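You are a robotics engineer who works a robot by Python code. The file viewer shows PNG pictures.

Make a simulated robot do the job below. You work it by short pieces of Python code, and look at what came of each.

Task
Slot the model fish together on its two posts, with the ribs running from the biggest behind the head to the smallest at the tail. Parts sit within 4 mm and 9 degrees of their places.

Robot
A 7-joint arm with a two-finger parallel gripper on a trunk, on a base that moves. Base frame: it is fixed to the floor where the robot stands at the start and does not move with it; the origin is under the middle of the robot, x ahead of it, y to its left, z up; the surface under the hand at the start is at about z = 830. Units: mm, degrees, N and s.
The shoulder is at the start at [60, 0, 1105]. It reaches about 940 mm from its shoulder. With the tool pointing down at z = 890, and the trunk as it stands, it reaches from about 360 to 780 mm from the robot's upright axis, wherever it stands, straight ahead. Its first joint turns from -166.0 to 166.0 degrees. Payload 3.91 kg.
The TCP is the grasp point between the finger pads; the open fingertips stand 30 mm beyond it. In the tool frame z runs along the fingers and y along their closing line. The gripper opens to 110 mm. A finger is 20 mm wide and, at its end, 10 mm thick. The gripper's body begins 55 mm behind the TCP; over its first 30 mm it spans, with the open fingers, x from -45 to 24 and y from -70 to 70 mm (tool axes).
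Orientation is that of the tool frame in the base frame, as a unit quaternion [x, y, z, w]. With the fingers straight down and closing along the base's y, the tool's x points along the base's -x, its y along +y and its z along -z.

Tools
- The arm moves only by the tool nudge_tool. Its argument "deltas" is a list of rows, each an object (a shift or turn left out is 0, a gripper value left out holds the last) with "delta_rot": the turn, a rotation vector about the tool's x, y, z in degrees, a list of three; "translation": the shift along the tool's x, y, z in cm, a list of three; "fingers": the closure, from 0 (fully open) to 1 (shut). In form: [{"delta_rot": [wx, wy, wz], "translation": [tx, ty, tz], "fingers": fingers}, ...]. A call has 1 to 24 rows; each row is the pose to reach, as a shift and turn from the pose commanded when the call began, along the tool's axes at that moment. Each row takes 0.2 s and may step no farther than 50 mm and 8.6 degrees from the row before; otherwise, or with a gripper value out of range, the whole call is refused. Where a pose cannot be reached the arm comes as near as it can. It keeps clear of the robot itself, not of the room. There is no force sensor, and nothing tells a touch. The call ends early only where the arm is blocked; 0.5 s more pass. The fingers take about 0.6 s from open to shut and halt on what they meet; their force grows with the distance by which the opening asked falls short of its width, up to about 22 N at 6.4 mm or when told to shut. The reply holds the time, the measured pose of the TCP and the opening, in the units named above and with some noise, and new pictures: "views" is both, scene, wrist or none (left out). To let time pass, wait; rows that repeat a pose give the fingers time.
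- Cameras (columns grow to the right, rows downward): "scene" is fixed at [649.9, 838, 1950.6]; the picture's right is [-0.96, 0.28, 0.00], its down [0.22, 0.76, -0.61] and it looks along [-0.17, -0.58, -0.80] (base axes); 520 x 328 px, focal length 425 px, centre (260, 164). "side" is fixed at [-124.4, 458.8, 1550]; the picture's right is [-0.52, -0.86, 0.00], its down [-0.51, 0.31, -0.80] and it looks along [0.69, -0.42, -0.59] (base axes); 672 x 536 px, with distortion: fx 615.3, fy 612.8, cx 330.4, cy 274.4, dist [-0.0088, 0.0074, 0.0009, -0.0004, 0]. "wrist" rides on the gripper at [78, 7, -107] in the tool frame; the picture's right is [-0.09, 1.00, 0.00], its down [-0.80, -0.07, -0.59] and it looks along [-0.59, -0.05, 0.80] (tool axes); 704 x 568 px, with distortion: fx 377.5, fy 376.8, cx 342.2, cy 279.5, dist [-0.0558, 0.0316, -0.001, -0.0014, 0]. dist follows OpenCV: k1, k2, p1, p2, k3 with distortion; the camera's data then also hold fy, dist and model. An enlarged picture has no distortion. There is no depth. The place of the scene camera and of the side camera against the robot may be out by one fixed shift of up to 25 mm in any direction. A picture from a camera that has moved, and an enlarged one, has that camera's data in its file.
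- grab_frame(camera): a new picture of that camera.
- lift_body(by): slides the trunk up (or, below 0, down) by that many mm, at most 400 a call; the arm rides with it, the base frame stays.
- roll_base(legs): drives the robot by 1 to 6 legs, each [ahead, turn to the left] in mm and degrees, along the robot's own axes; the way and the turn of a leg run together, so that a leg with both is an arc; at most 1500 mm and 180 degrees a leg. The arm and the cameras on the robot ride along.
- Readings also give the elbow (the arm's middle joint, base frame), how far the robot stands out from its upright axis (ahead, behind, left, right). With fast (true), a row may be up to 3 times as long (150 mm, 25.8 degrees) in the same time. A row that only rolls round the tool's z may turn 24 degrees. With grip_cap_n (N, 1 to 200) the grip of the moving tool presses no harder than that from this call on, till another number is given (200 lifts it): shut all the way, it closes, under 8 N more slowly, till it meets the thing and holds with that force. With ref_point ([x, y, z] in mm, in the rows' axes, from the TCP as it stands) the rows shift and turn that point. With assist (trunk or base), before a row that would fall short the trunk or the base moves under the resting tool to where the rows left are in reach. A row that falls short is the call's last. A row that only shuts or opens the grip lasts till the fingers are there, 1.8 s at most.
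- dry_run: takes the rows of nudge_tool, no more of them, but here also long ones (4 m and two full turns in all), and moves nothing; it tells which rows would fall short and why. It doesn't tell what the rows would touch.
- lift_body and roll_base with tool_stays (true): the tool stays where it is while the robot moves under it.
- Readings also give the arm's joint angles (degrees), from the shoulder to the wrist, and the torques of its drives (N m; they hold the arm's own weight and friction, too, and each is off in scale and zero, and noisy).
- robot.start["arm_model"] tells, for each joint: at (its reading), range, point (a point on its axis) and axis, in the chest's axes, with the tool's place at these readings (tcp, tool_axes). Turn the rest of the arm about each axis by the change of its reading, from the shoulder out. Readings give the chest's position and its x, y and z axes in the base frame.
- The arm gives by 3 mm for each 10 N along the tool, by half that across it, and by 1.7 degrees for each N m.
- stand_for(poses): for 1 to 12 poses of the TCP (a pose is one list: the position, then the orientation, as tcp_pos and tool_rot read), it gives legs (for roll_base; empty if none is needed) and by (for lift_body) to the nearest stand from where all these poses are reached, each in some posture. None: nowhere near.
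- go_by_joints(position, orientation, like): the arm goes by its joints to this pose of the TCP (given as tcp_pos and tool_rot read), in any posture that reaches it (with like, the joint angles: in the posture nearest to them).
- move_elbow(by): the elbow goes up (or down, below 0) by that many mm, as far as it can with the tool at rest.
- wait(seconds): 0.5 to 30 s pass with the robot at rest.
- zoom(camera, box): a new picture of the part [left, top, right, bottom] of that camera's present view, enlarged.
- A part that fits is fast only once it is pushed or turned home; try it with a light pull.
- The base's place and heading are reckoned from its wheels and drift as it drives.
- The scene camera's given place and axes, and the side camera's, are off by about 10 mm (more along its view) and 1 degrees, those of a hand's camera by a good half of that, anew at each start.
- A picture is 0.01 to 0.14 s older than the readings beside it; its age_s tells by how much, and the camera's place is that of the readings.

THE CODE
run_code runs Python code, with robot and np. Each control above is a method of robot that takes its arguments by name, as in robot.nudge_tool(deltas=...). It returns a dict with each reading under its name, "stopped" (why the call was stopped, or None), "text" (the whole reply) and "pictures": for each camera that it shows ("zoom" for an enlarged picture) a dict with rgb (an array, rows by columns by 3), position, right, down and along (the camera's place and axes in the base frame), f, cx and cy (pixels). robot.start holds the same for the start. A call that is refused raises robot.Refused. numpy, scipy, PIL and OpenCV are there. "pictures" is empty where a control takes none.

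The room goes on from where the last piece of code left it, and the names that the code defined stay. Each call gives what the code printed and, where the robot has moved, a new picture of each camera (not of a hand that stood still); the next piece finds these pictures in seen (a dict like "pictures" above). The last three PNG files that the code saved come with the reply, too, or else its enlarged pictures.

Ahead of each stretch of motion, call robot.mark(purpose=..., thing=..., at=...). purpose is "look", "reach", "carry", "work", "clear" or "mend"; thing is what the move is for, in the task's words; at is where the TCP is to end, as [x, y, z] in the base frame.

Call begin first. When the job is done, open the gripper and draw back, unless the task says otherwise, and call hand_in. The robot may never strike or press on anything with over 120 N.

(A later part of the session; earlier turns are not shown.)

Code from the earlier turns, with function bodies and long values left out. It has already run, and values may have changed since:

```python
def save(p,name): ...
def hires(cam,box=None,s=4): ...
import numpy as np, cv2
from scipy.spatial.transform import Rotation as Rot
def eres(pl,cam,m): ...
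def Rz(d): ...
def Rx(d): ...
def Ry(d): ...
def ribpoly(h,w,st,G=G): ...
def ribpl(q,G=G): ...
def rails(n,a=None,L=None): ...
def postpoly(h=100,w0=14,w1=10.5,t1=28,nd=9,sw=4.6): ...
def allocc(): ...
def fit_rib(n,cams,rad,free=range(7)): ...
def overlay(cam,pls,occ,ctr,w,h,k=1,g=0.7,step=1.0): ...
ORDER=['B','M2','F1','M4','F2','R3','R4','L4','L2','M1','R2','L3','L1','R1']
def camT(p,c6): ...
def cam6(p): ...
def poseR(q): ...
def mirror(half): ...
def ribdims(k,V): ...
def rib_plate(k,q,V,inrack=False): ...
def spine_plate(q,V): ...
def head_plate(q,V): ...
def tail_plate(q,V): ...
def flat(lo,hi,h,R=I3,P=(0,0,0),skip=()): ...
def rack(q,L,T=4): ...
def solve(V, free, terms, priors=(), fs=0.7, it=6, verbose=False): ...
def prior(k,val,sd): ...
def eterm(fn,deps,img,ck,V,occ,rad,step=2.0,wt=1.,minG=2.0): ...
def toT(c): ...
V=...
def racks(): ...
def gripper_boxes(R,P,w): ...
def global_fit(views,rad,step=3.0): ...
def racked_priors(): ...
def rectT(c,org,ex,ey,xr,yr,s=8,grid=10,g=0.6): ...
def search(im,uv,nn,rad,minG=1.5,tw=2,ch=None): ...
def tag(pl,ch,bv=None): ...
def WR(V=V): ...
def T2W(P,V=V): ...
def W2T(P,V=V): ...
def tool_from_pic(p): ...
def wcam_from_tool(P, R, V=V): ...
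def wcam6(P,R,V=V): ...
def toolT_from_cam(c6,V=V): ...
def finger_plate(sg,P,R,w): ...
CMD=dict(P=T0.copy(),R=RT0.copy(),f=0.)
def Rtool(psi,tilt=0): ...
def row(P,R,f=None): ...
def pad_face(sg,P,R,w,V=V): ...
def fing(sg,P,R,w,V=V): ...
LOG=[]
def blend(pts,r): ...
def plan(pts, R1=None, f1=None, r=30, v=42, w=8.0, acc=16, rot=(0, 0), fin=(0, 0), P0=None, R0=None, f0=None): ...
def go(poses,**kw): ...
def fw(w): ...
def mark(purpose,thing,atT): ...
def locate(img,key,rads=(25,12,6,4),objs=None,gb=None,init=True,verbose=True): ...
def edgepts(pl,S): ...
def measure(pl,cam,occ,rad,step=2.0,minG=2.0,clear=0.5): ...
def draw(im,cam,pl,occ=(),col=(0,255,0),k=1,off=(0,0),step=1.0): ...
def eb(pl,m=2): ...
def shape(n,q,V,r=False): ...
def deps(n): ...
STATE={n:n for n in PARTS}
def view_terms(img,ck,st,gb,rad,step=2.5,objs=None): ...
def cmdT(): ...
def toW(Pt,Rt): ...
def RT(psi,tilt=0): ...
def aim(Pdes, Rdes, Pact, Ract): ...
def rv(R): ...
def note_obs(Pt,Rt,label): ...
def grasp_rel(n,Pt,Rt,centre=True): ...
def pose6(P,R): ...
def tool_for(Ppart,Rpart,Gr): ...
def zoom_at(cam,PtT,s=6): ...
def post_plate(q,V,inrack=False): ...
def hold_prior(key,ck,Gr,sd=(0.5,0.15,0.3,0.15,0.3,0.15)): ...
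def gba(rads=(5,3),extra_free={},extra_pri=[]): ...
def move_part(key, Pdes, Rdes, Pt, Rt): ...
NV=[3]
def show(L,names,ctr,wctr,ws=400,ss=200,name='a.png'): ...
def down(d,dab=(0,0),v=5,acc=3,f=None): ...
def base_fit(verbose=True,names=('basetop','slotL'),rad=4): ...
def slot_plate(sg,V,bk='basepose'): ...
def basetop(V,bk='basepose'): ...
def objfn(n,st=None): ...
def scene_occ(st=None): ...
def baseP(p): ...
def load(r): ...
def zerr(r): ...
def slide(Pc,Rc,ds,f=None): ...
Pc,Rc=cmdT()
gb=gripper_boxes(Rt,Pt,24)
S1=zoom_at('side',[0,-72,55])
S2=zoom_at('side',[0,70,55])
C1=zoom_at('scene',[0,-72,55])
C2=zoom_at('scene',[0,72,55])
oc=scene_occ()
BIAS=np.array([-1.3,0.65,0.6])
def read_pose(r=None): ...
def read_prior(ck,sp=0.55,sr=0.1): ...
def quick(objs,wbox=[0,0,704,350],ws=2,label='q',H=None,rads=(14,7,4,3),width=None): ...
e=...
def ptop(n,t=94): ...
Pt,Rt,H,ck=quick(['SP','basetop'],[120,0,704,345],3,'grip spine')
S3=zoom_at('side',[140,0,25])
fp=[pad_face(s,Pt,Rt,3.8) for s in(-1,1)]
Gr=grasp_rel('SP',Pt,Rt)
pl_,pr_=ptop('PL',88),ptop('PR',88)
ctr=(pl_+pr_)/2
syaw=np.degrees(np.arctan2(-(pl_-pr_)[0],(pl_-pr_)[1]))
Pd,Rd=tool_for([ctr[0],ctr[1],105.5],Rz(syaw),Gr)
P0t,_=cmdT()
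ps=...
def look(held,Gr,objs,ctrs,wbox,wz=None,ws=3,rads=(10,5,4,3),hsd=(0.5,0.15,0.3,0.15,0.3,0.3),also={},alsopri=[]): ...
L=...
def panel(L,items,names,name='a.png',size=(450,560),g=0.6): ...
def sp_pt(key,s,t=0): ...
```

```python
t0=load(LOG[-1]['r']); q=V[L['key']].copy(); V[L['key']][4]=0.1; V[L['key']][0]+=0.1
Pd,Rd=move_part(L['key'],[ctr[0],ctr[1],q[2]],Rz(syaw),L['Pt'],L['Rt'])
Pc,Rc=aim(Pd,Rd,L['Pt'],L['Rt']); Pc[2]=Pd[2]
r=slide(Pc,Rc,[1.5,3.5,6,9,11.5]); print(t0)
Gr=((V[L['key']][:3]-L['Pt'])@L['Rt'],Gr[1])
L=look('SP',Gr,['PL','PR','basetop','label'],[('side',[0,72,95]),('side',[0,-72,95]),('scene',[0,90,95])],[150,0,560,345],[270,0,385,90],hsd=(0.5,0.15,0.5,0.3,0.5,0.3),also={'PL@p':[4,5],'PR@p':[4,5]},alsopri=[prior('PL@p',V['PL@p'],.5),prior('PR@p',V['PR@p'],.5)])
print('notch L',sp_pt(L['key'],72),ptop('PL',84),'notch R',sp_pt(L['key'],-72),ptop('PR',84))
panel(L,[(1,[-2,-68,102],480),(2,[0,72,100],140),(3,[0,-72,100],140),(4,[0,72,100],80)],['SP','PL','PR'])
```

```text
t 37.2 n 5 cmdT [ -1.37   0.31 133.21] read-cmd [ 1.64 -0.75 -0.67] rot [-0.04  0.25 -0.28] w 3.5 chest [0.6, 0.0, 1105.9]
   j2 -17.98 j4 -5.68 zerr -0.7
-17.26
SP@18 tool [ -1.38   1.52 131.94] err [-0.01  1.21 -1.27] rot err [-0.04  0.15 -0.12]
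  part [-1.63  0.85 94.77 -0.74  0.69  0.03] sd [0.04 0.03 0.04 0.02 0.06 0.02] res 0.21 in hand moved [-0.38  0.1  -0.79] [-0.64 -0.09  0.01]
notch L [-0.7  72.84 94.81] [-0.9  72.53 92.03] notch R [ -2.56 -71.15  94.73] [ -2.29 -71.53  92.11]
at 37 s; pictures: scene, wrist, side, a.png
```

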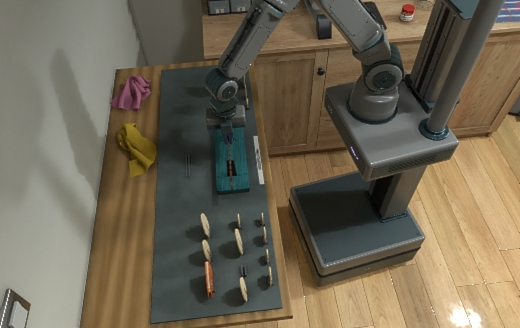

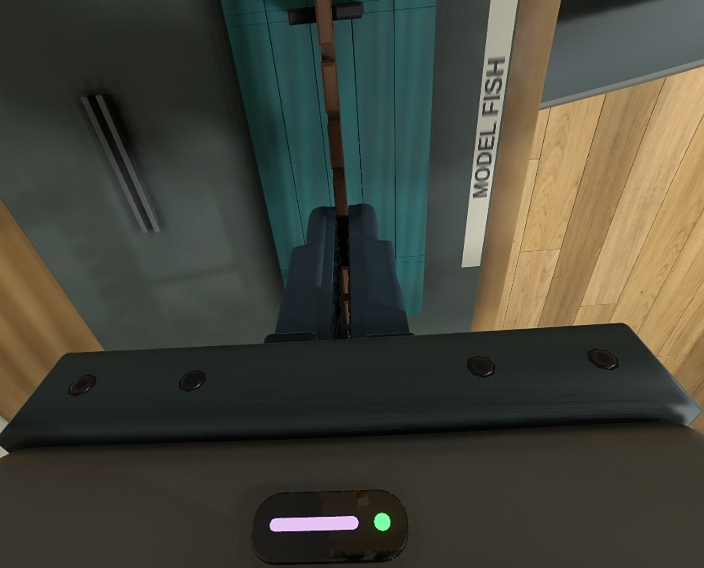

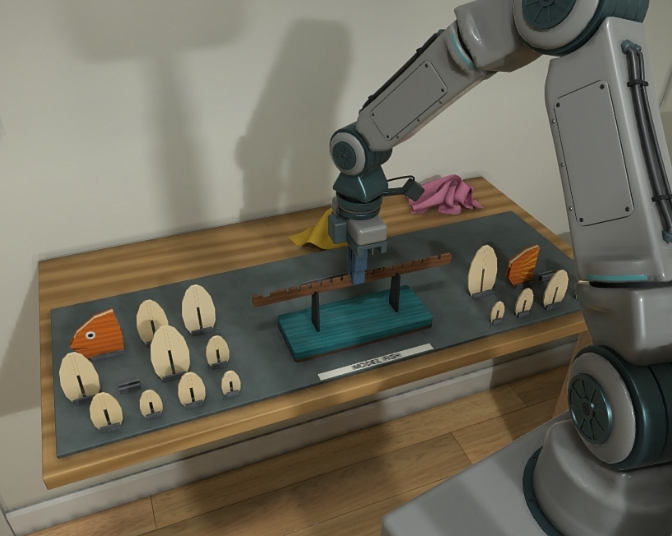

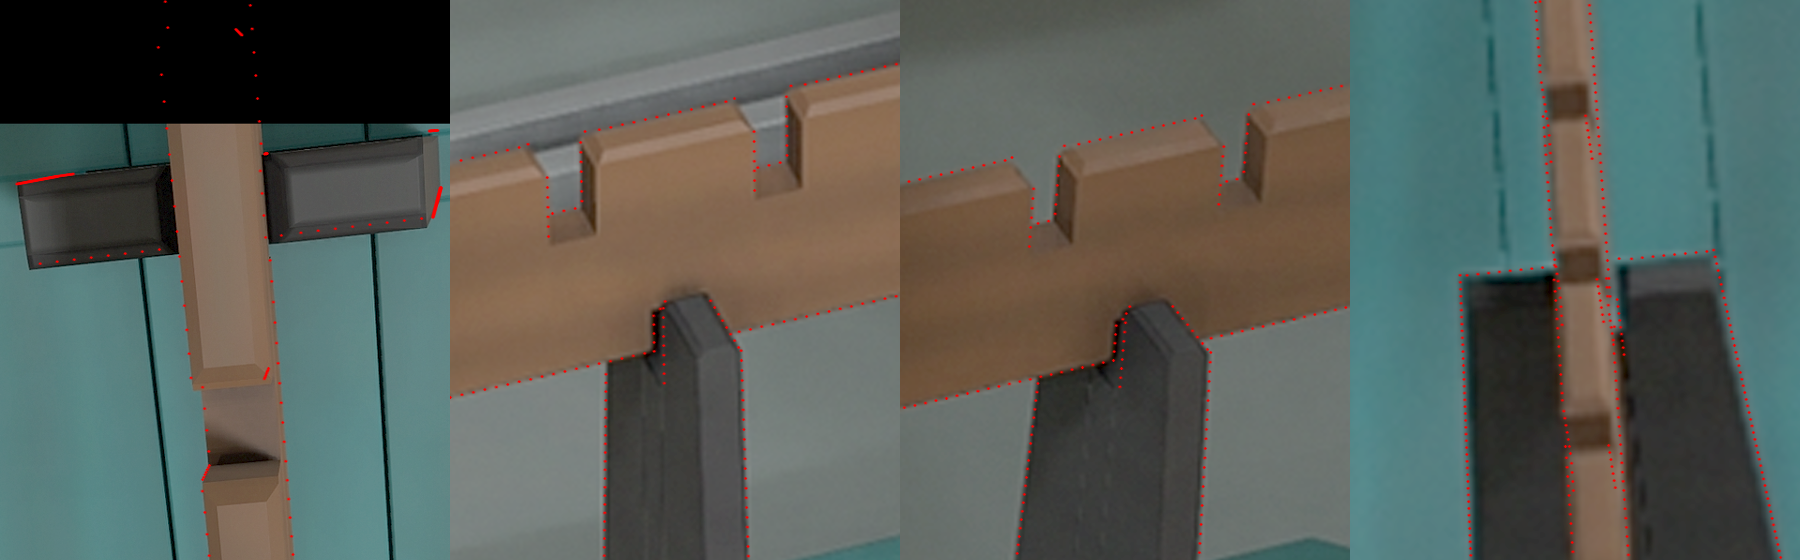

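```python
mark('work','spine',[-1.5,0.8,124])
t0=load(LOG[-1]['r']); Pc,Rc=cmdT(); Pc=Pc+[0,-0.38,0]; Rc=Rz(0.15)@Rc
Pc[2]=L['Pt'][2]
r=slide(Pc,Rc,[0,2,4.5,7,9.2]); print(t0)
Gr=(L['G'][0],Gr[1])
L=look('SP',Gr,['PL','PR','basetop','label'],[('side',[0,72,95]),('side',[0,-72,95]),('scene',[0,90,95])],[150,0,560,345],None,hsd=(0.5,0.15,1,0.3,1,0.3),also={'PL@p':[4,5],'PR@p':[4,5]},alsopri=[prior('PL@p',V['PL@p'],.5),prior('PR@p',V['PR@p'],.5)])
print('notch L',sp_pt(L['key'],72),ptop('PL',84),'notch R',sp_pt(L['key'],-72),ptop('PR',84))
panel(L,[(1,[0,72,95],140),(2,[0,-72,95],140),(3,[0,72,100],80)],['SP','PL','PR'])
```

```text
t 38.4 n 5 cmdT [ -1.37  -0.07 122.74] read-cmd [ 1.79 -0.04  1.6 ] rot [ 0.04  0.17 -0.27] w 3.5 chest [0.3, 0.1, 1106.1]
   j2 -14.71 j4 -4.82 zerr 1.6
-17.98
SP@19 tool [ -1.41   0.47 124.18] err [-0.05  0.54  1.45] rot err [ 0.02 -0.04 -0.19]
  part [-1.51 -0.1  86.55 -0.6   0.45  0.04] sd [0.04 0.04 0.04 0.02 0.07 0.02] res 0.21 in hand moved [-0.07 -0.02  0.47] [-0.6  -0.04 -0.05]
notch L [-0.76 71.9  86.59] [-1.01 72.16 92.03] notch R [ -2.26 -72.1   86.5 ] [ -2.04 -71.74  92.11]
at 38 s; pictures: scene, wrist, side, a.png
```

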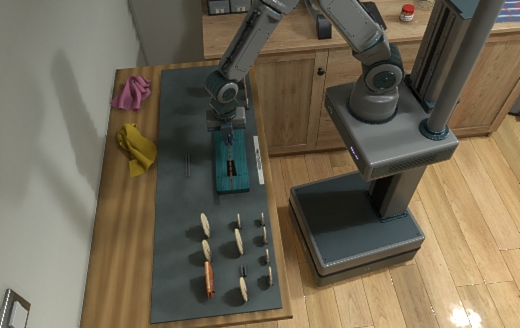

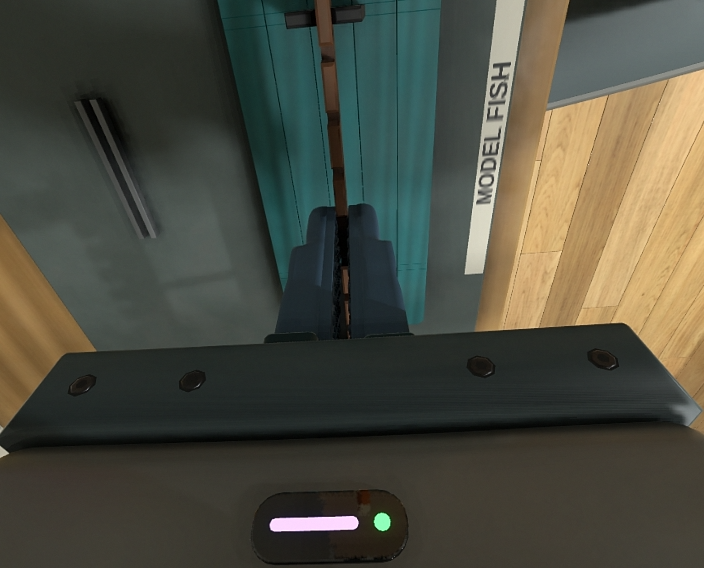

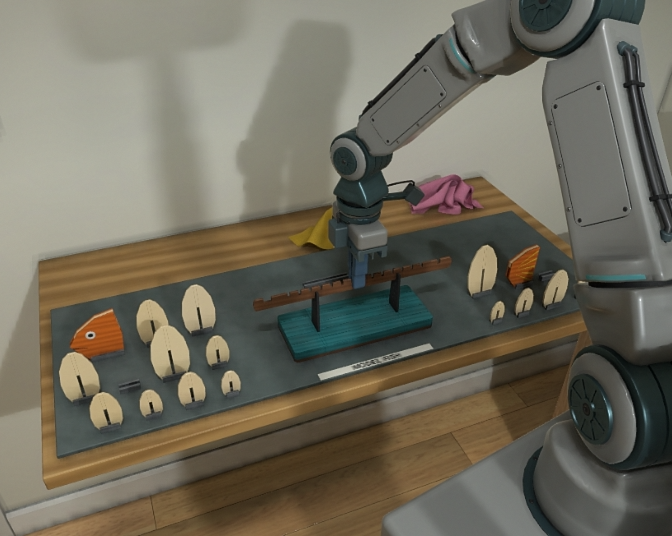

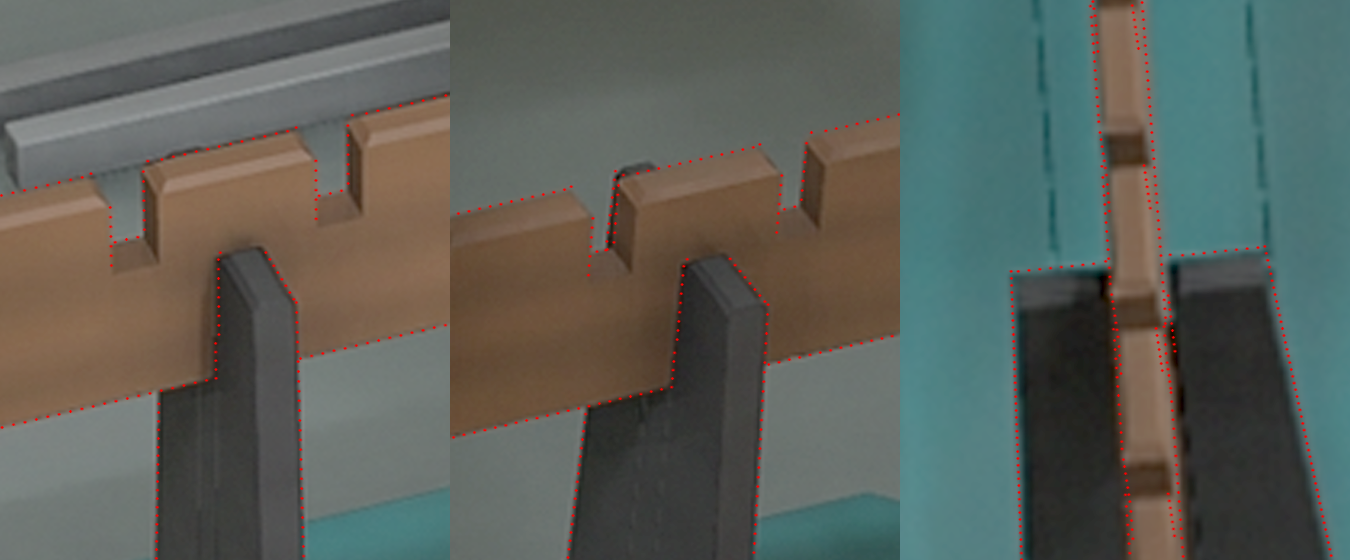

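```python
V['SP@p']=V[L['key']].copy(); STATE['SP']='SP@p'
mark('clear','spine',[-1.4,0,160])
Pc,Rc=cmdT()
r=go([(T2W(Pc+[0,0,1.2]),CMD['R'],fw(22))])
def rinfo(n):
    k=ORDER.index(n); h,w,st=ribdims(k,V); prot=h-st-V['spine'][1]; ov=min(prot-1.9,17); return k,h,w,st,ov
def rname(n): return 'rib %d of 14 from the head'%(ORDER.index(n)+1)
n='R1'; k,h,w,st,ov=rinfo(n); print(k,h,w,st,ov)
tgt=np.array([V[n][0],V[n][1],h-ov+30])
mark('reach','smallest rib',tgt)
Pc,Rc=cmdT()
ps=plan([T2W([Pc[0],Pc[1],172]),T2W([tgt[0]+0.2,tgt[1]+0.2,172]),T2W(tgt+[0.2,0.2,0])],Rtool(90),r=[(25,45),(70,65)],rot=(30,30))
print(len(ps),[W2T(p[0]).round().tolist() for p in ps])
r=go(ps)
Pt,Rt,H,ck=quick(['R1','R2','B','TL','basetop','PR','SP','label'],[0,0,704,345],2,'at R1')
print('want',tgt)
oc=scene_occ(); gb=gripper_boxes(Rt,Pt,22)
save(overlay(camT(H,V[ck]),oc[:19]+oc[-1:],oc+gb[:-1],Pt-[0,0,40],1400,800,1),'a.png')
def fit_frame(extra=(),objs=('SP','PL','PR','basetop'),ctrs=(('side',[0,-110,95]),('side',[0,110,95]),('side',[0,0,40]),('scene',[0,-80,70]),('scene',[0,100,70]))):
    imgs=[(zoom_at(c,p),{'side':'cS','scene':'cC'}[c]) for c,p in ctrs]; Pc,Rc=cmdT(); gb=gripper_boxes(Rc,Pc,22)
    ks=['SP@p','PL@p','PR@p','bp1']; pri=[prior(k,V[k].copy(),[1,1,.3,.5,1,.3][:len(V[k])] if k!='bp1' else [1,1,.5]) for k in ks]
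    for rad in (6,4,3):
        terms=sum([view_terms(i,k,STATE,gb,rad,1.5,list(objs)) for i,k in imgs],[])
        e,sd=solve(V,{k:None for k in ks},terms,pri)
    print('frame',round(e,2),'SP',V['SP@p'],'base',V['bp1'],'tops',ptop('PL',84),ptop('PR',84)); return imgs
imgs=fit_frame()
save(np.hstack([overlay(camT(imgs[i][0],V[imgs[i][1]]),[objfn(n_)[0](V) for n_ in('SP','PL','PR')],scene_occ(),c,w_,w_*0.8,700/w_) for i,c,w_ in[(0,[0,-110,95],600),(4,[0,100,80],400)]]),'b.png')
```

```text
t 39.1 n 1 cmdT [ -1.37  -0.07 123.94] read-cmd [ 0.77 -0.02 -1.7 ] rot [ 0.04  0.17 -0.27] w 22.5 chest [0.5, 0.1, 1105.9]
13 46.1547077576321 13.15606966934629 28.495736667485 7.711484443420018
11 [[-1.0, -0.0, 133.0], [-2.0, -3.0, 158.0], [-13.0, -37.0, 172.0], [-26.0, -77.0, 172.0], [-39.0, -118.0, 172.0], [-52.0, -158.0, 172.0], [-65.0, -198.0, 168.0], [-75.0, -228.0, 142.0], [-77.0, -235.0, 103.0], [-77.0, -235.0, 78.0], [-77.0, -235.0, 68.0]]
t 41.8 n 11 cmdT [ -76.8  -235.03   68.44] read-cmd [-0.79  0.35 -0.1 ] rot [0.24 0.1  0.01] w 22.5 chest [0.6, 0.0, 1105.7]
at R1 res 0.20 tool [ -78.81 -232.69   68.86] err [-2.01  2.34  0.42] rot err [ 0.16  0.09 -0.03]
want [ -77.   -235.23   68.44]
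frame 0.14 SP [-1.62  0.33 86.73 -0.6   0.1   0.01] base [-1.19  0.35 -0.4 ] tops [-1.03 72.54 91.95] [ -2.02 -71.44  92.04]
at 42 s; pictures: scene, wrist, side, a.png, b.png
```

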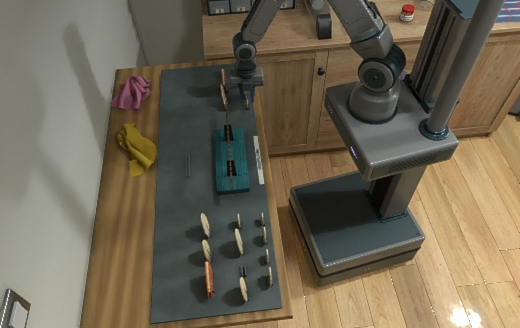

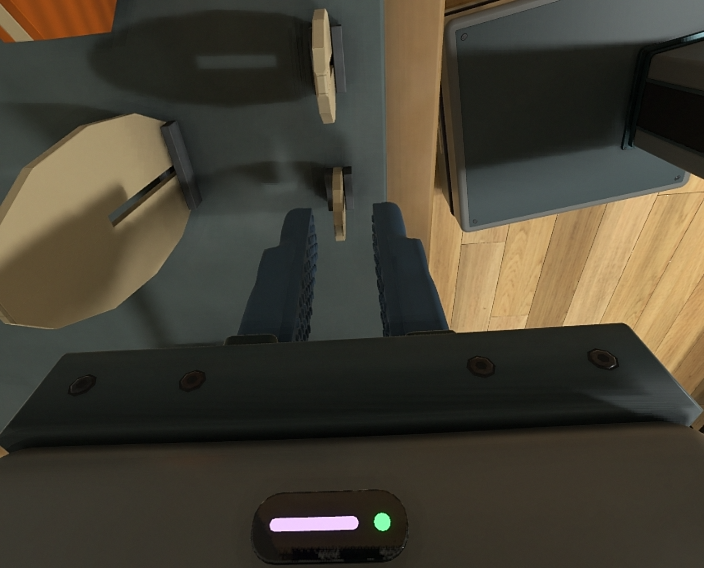

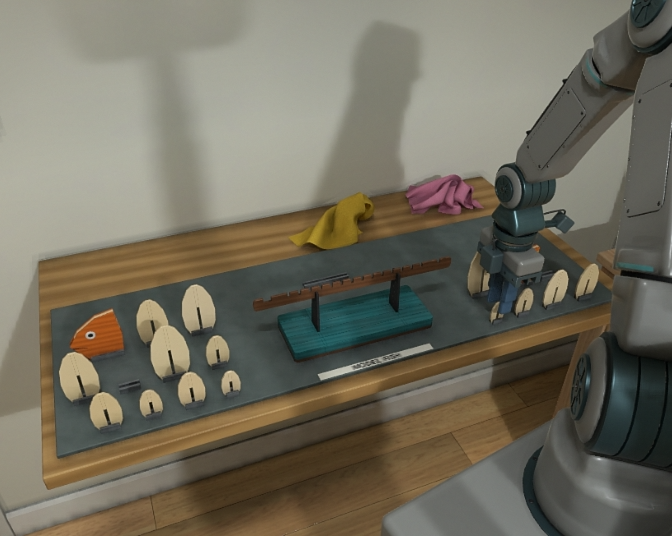

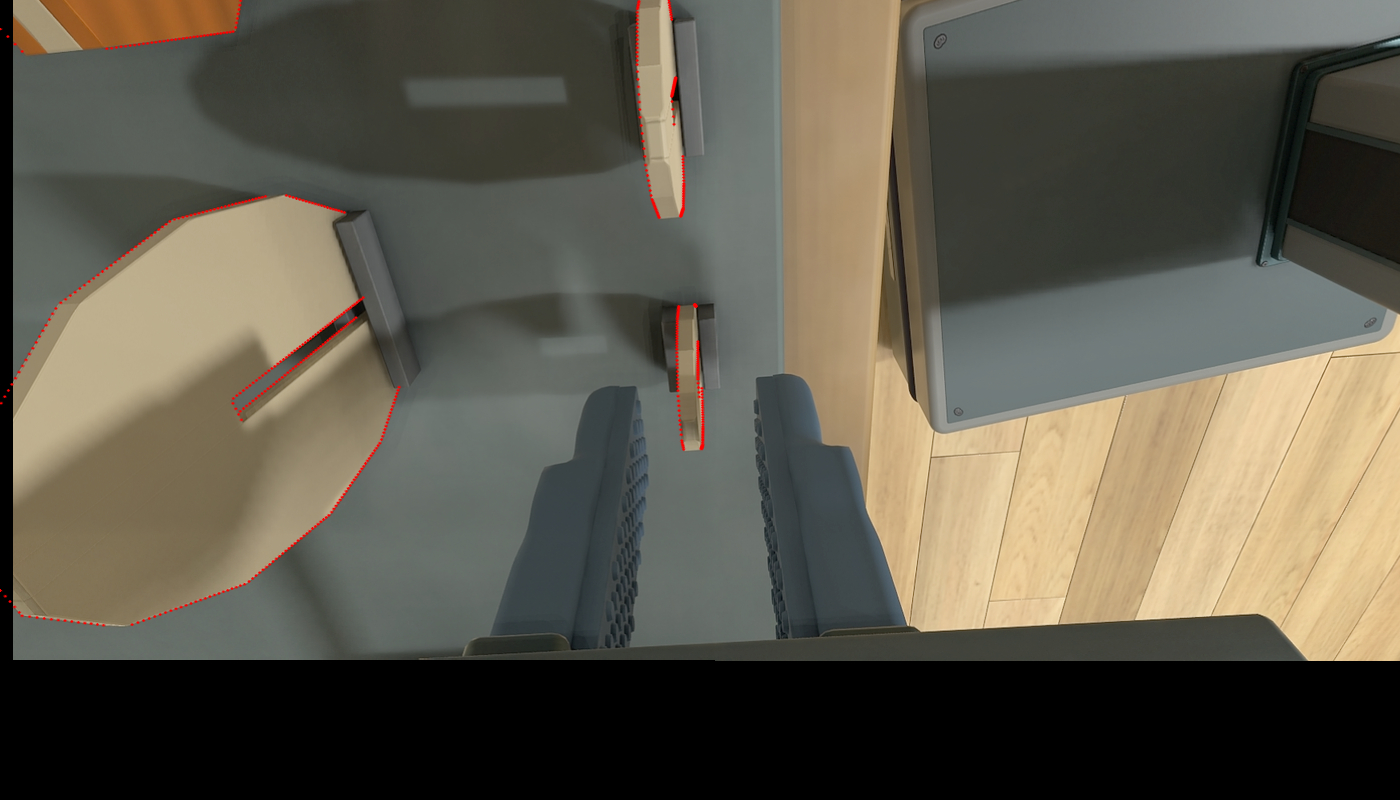

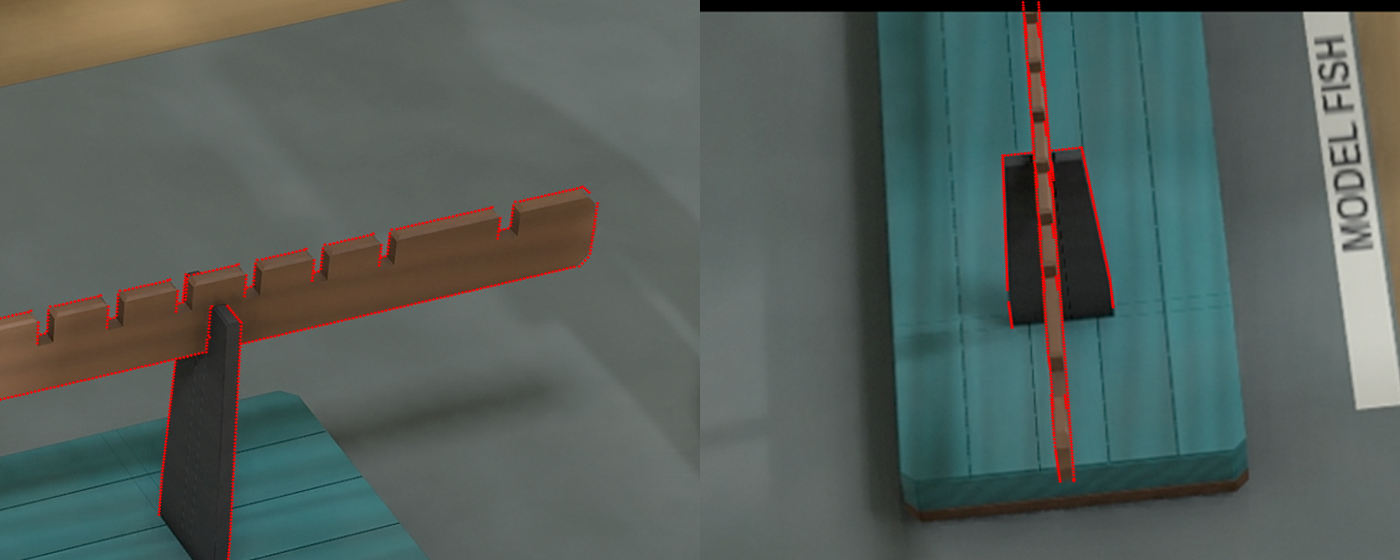

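```python
Pc,Rc=aim(tgt,RT(90),Pt,Rt)
r=go([(T2W(Pc),WR()@Rc,CMD['f']),(T2W(Pc),WR()@Rc,CMD['f']),(T2W(Pc),WR()@Rc,1.0)])
Pt,Rt,H,ck=quick(['R2','B','TL'],[0,0,704,345],2,'grip R1')
Gr=grasp_rel(n,Pt,Rt); print(Gr)
def slot_pt(k,t=None):
    H_,nd=V['spine'][:2]; return sp_pt('SP@p',(6.5-k)*18,H_ if t is None else t)
def rib_goal(n,Gr):
    # seated pose of the rib, for a tool that faces the spine (psi=0)
    k,h,w,st,ov=rinfo(n); sy=V['SP@p'][3]; Rp=Rz(sy+90*np.sign((RT(0)@Gr[1])[1,0])); fl=slot_pt(k,V['spine'][0]-V['spine'][1]); top=slot_pt(k)
    return np.array([top[0],top[1],fl[2]-st]),Rp
def carry_rib(n,Gr,clear,gap=3.5,off=(0.4,-0.3,0)):
    k,h,w,st,ov=rinfo(n); Pg,Rg=rib_goal(n,Gr)
    Ps,Rd=tool_for(Pg,Rg,Gr); Pd,_=tool_for([Pg[0],Pg[1],slot_pt(k)[2]+gap],Rg,Gr)
    mark('carry',rname(n),Ps); P0t,_=cmdT(); Pd=Pd+off; z=Pd[2]+clear
    ps=plan([T2W([P0t[0],P0t[1],z]),T2W([Pd[0],Pd[1],z]),T2W(Pd)],WR()@Rd,r=[(RAD[0],RAD[1]),(40,clear*0.9)],rot=(ROT0,14),acc=14)
    print(len(ps),[np.r_[(W2T(p[0])-[0,0,Gr[0][2]]).round()].tolist() for p in ps]); return ps
RAD=(70,45); ROT0=45
ps=carry_rib(n,Gr,18)
r=go(ps)
k=ORDER.index(n); c=slot_pt(k)
L=look(n,Gr,['SP','PR','basetop','B','R2'],[('side',c+[0,0,10]),('scene',c+[0,0,10])],[0,0,704,345],[285,150,400,240])
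print('goal',rib_goal(n,Gr)[0],'spine top',c)
panel(L,[(1,c,500),(2,c+[0,0,15],220),(3,c+[0,0,15],120)],['SP',n],size=(600,750))
```

```text
t 42.9 n 3 cmdT [ -74.99 -237.57   68.03] read-cmd [ 0.23  1.76 -0.69] rot [ 0.4   0.19 -0.02] w 3.0 chest [0.5, 0.0, 1105.7]
grip R1 res 0.16 tool [ -76.4  -235.97   68.3 ] err [-1.41  1.6   0.28] rot err [ 0.3   0.18 -0.09]
(array([-0.58,  0.  , 68.3 ]), array([[ 0., -1., -0.],
       [-1.,  0.,  0.],
       [ 0.,  0., -1.]]))
16 [[-75.0, -238.0, 7.0], [-75.0, -238.0, 27.0], [-75.0, -238.0, 56.0], [-75.0, -237.0, 78.0], [-73.0, -234.0, 94.0], [-71.0, -230.0, 109.0], [-66.0, -223.0, 120.0], [-60.0, -213.0, 128.0], [-54.0, -202.0, 130.0], [-47.0, -190.0, 131.0], [-40.0, -178.0, 131.0], [-32.0, -165.0, 131.0], [-23.0, -151.0, 131.0], [-13.0, -133.0, 129.0], [-4.0, -118.0, 120.0], [-3.0, -117.0, 113.0]]
t 46.5 n 16 cmdT [  -3.15 -116.96  180.83] read-cmd [ 1.71  1.64 -1.49] rot [-0.23  0.12  0.33] w 3.0 chest [0.7, -0.1, 1105.7]
R1@22 tool [  -3.02 -115.63  179.42] err [ 0.13  1.33 -1.41] rot err [-0.2  -0.05  0.31]
  part [  -2.35 -115.7   111.85  -90.45   -0.09    0.11] sd [0.1  0.03 0.2  0.16 0.09 0.26] res 0.25 in hand moved [ 0.12  0.17 -0.73] [-0.11 -0.07  0.16]
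goal [  -2.81 -116.67   72.49] spine top [  -2.81 -116.67  109.03]
at 47 s; pictures: scene, wrist, side, a.png
```

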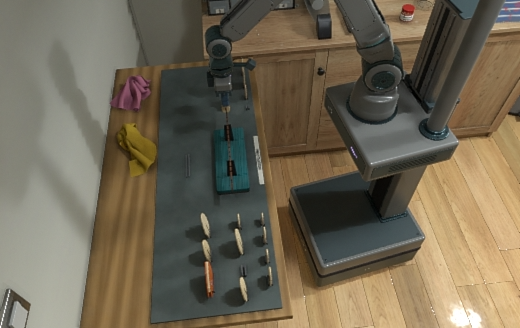

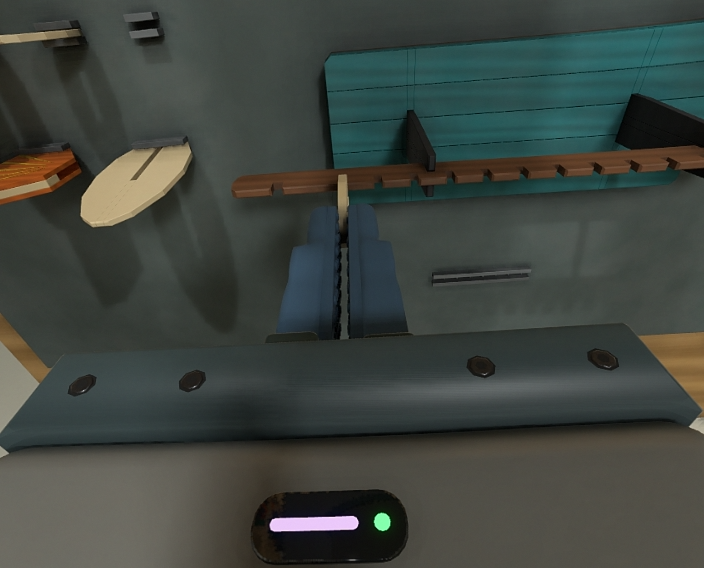

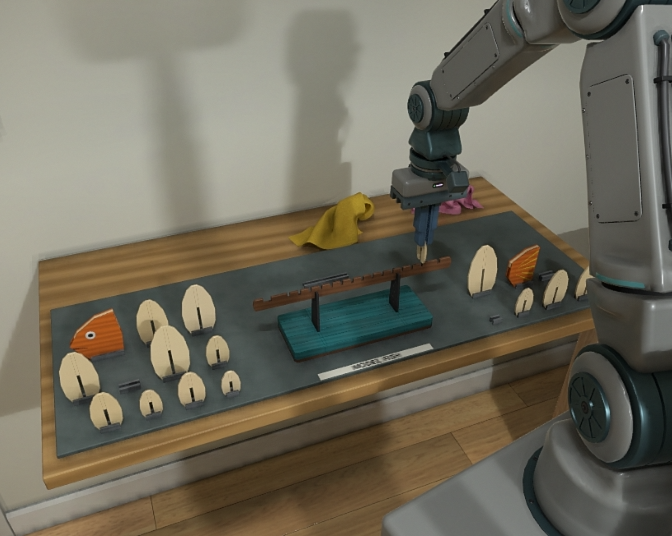

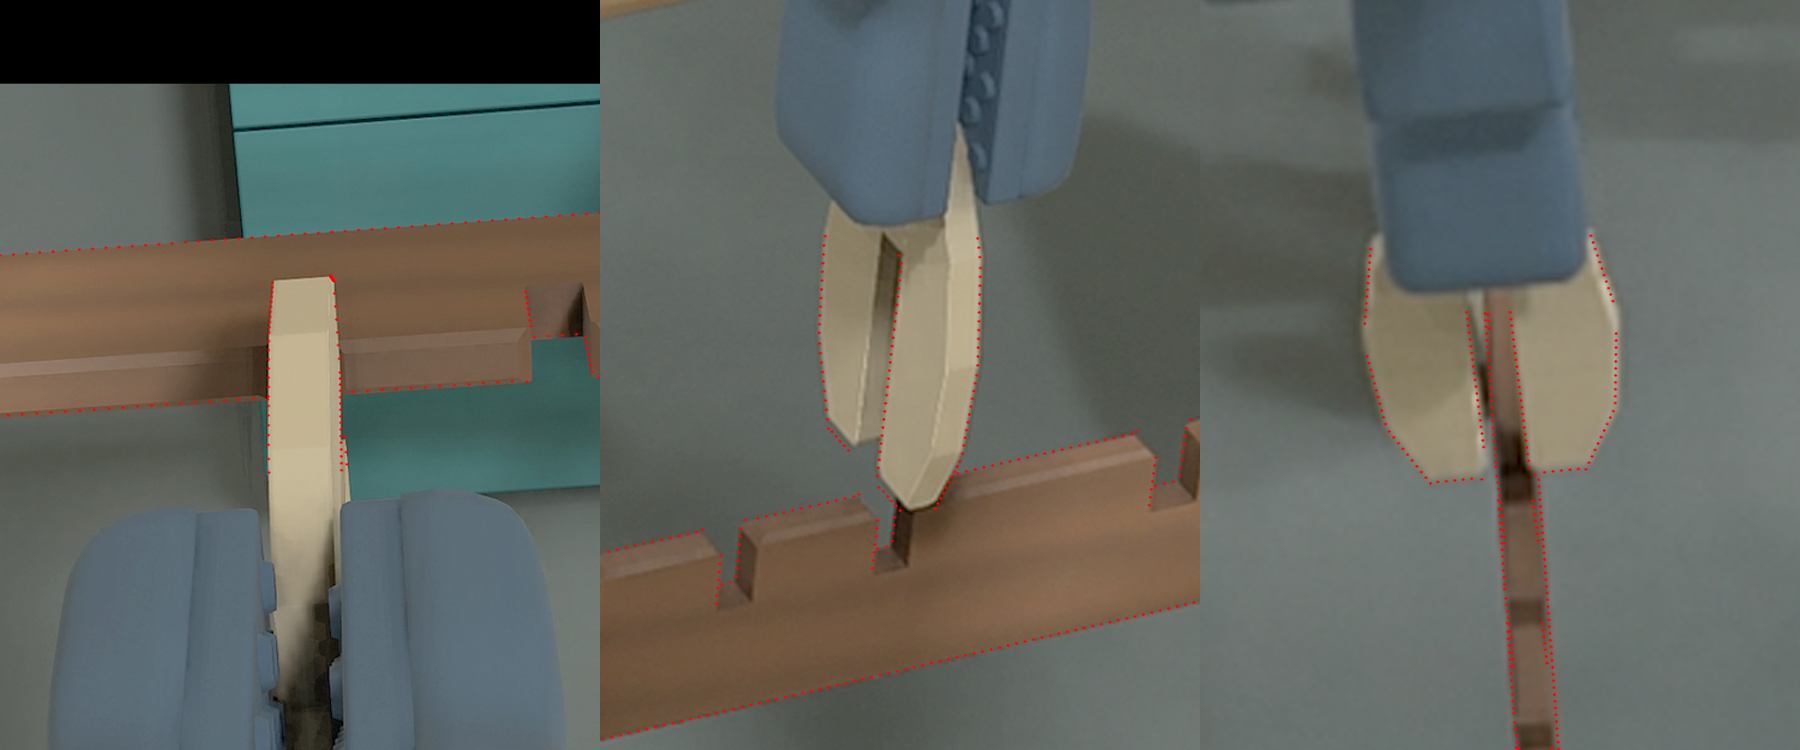

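```python
def correct(L,n,z=None):
    Pg,Rg=rib_goal(n,L['G']); q=V[L['key']]
    Pd,Rd=move_part(L['key'],[Pg[0],Pg[1],q[2]],Rg,L['Pt'],L['Rt'])
    Pc,Rc=aim(Pd,Rd,L['Pt'],L['Rt']); Pc[2]=Pd[2]; return Pc,Rc,q[2],Pg
def profile(d,first,v=9):
    out=list(first); s=out[-1]; step=3.
    while d-s>0.3:
        rem=d-s; stp=min(step,rem if rem<3.5 else max(2.5,rem*0.6)); s+=stp; out.append(s); step=min(v,step+3)
    return out
def stageA(L,n):
    k,h,w,st,ov=rinfo(n); Pc,Rc,z,Pg=correct(L,n); t0=load(LOG[-1]['r']); top=slot_pt(k)[2]
    d=z-(top+3.0-st); g=z-top
    r=slide(Pc,Rc,profile(d,[max(g-2.0,-0.5),g+0.3,g+3.0]))
    assert zerr(r)<3 and load(r)-t0<3,'jam'
    return r
def lookB(L,n,objs):
    k=ORDER.index(n); c=slot_pt(k)
    Gc=(L['G'][0],L['G'][1])
    return look(n,Gc,objs,[('side',c),('scene',c)],[118,0,586,345],None,hsd=(0.4,0.1,0.4,0.15,0.4,0.3),also={'SP@p':[0,1,3]},alsopri=[prior('SP@p',V['SP@p'].copy(),[.4,.5,1,.15,1,1])])
r=stageA(L,n)
L=lookB(L,n,['SP','PR','basetop','B'])
print('goal',rib_goal(n,Gr)[0],V['SP@p'])
panel(L,[(0,c,300),(1,c,220),(2,c,120)],['SP',n],size=(600,750))
```

```text
t 48.4 n 8 cmdT [  -3.47 -118.03  151.11] read-cmd [ 1.33 -0.86 -0.37] rot [-0.2   0.01  0.03] w 3.0 chest [0.6, 0.0, 1105.7]
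   j2 -16.58 j4 -5.84 zerr -0.4
R1@23 tool [  -3.79 -117.56  151.36] err [-0.32  0.47  0.25] rot err [-0.27 -0.12  0.01]
  part [  -3.07 -117.68   83.79  -90.91   -0.07   -0.04] sd [0.13 0.05 0.24 0.24 0.12 0.34] res 0.23 in hand moved [-0.09 -0.06 -0.  ] [-0.01  0.12  0.01]
goal [  -2.88 -116.78   72.49] [-1.68  0.22 86.73 -0.61  0.1   0.01]
at 48 s; pictures: scene, wrist, side, a.png
```

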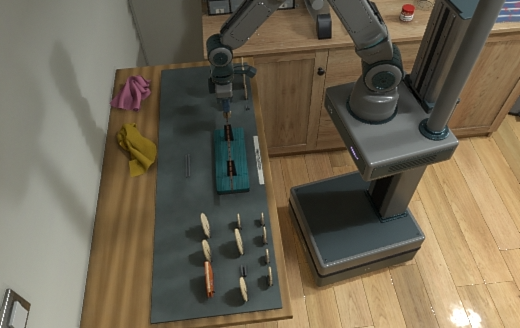

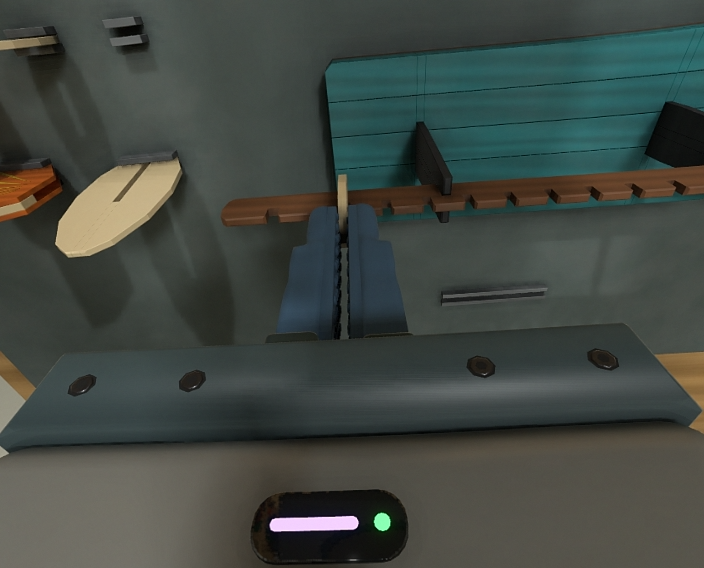

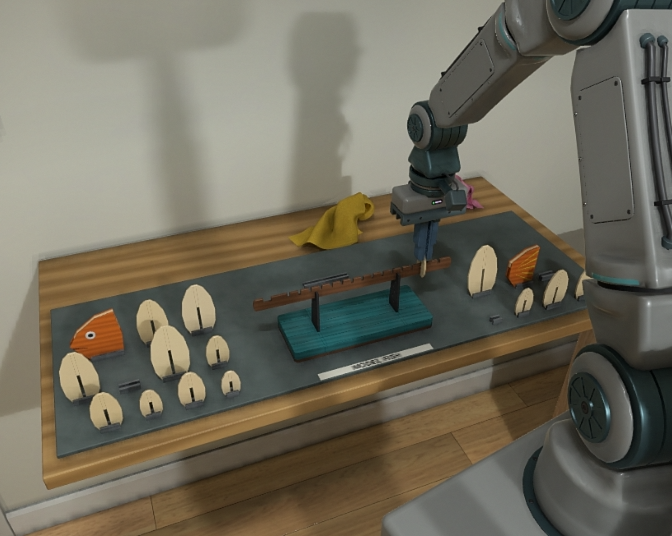

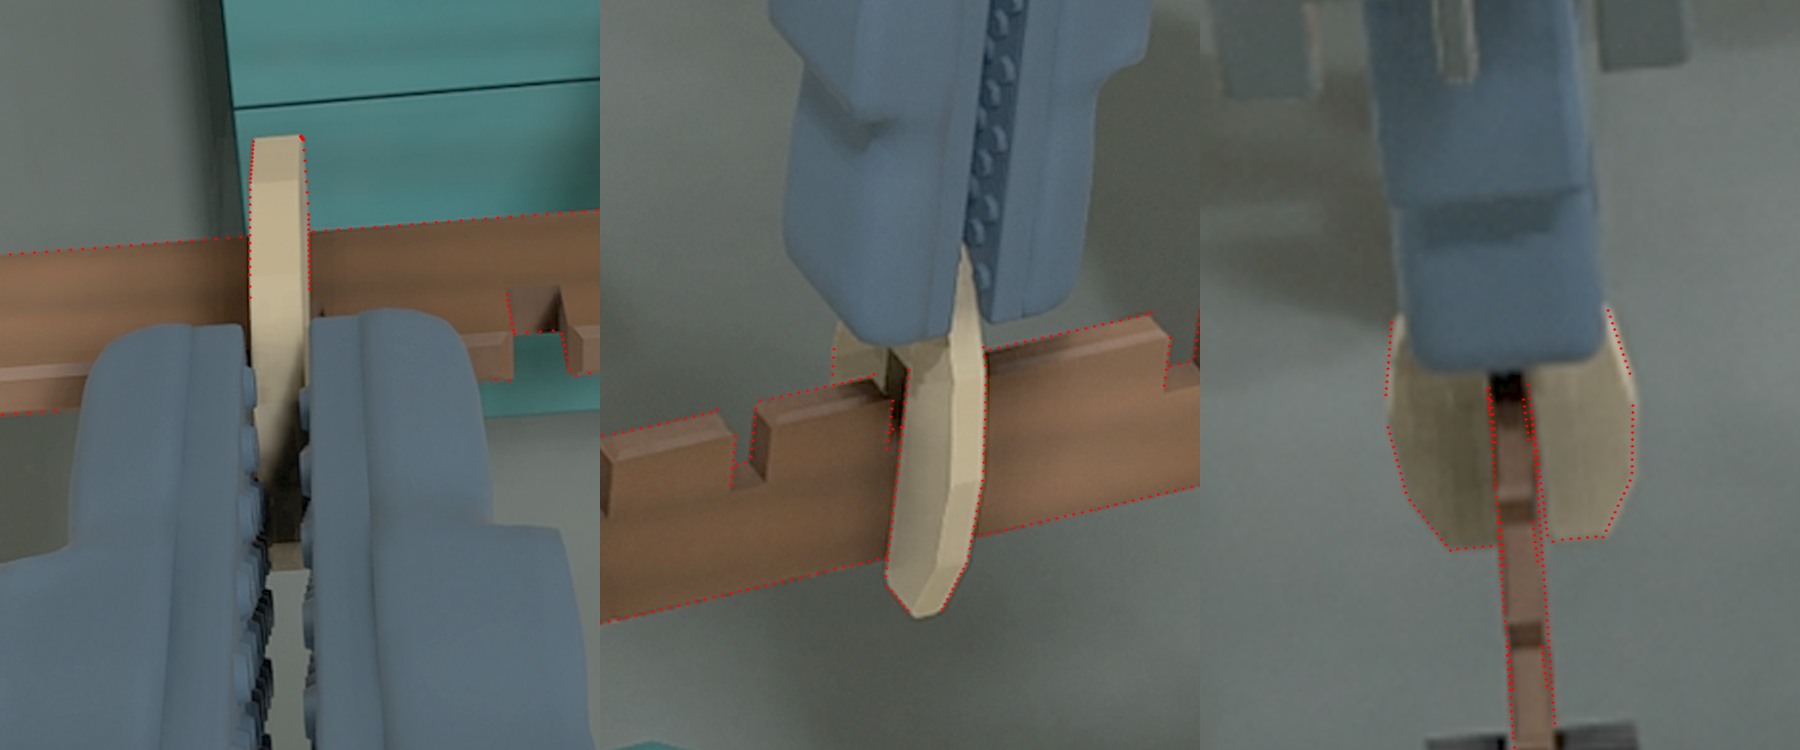

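```python
EMEAN=np.array([-0.3,0.65,0.0]); ALPHA=0.55
def correct(L,n):
    Pg,Rg=rib_goal(n,L['G']); q=V[L['key']]
    Pd,Rd=move_part(L['key'],[Pg[0],Pg[1],q[2]],Rg,L['Pt'],L['Rt'])
    Pc0,Rc0=cmdT(); e=EMEAN+ALPHA*(L['Pt']-Pc0-EMEAN); er=rv(L['Rt']@Rc0.T)*ALPHA
    Rc=Rot.from_rotvec(np.radians(-er)).as_matrix()@Rd
    Pc=Pd-e; Pc[2]=Pd[2]; return Pc,Rc,q[2],Pg
def stageB(L,n,over):
    Pc,Rc,z,Pg=correct(L,n); t0=load(LOG[-1]['r']); d=z-Pg[2]+over; g=d-over-V['spine'][1]
    r=slide(Pc,Rc,profile(d,[max(g-2.5,-0.5),g-0.3,g+2.2],3.5)); print('   dj2 %.1f'%(load(r)-t0)); return r
r=stageB(L,n,-0.8)
def lookC(L,n,objs):
    k=ORDER.index(n); c=slot_pt(k)
    return look(n,L['G'],objs,[('side',c),('scene',c),('side',[0,-np.sign(c[1])*100,100])],[118,0,586,345],None,hsd=(0.4,0.1,1.5,0.15,1,0.3),also={'SP@p':[0,1,2,3,5]},alsopri=[prior('SP@p',V['SP@p'].copy(),[.4,.5,1,.15,1,1])])
L=lookC(L,n,['SP','PR','basetop','B'])
print('goal',rib_goal(n,Gr)[0],V['SP@p'])
panel(L,[(0,c,300),(1,c,220),(3,[0,72,100],220)],['SP',n],size=(600,750))
```

```text
t 49.7 n 5 cmdT [  -3.33 -117.3   140.86] read-cmd [ 2.05 -0.13  0.08] rot [-0.36 -0.02  0.18] w 3.0 chest [0.7, 0.1, 1105.7]
   j2 -16.84 j4 -5.92 zerr 0.1
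   dj2 -0.3
R1@24 tool [  -3.33 -116.68  140.85] err [ 0.    0.62 -0.01] rot err [-0.29 -0.02  0.21]
  part [  -2.77 -116.89   73.43  -90.43   -0.16   -0.07] sd [0.17 0.06 0.24 0.24 0.12 0.53] res 0.2 in hand moved [ 0.15 -0.   -0.15] [0.02 0.02 0.03]
goal [  -2.66 -116.73   72.29] [-1.63  0.3  86.66 -0.53  0.1   0.08]
at 50 s; pictures: scene, wrist, side, a.png
```

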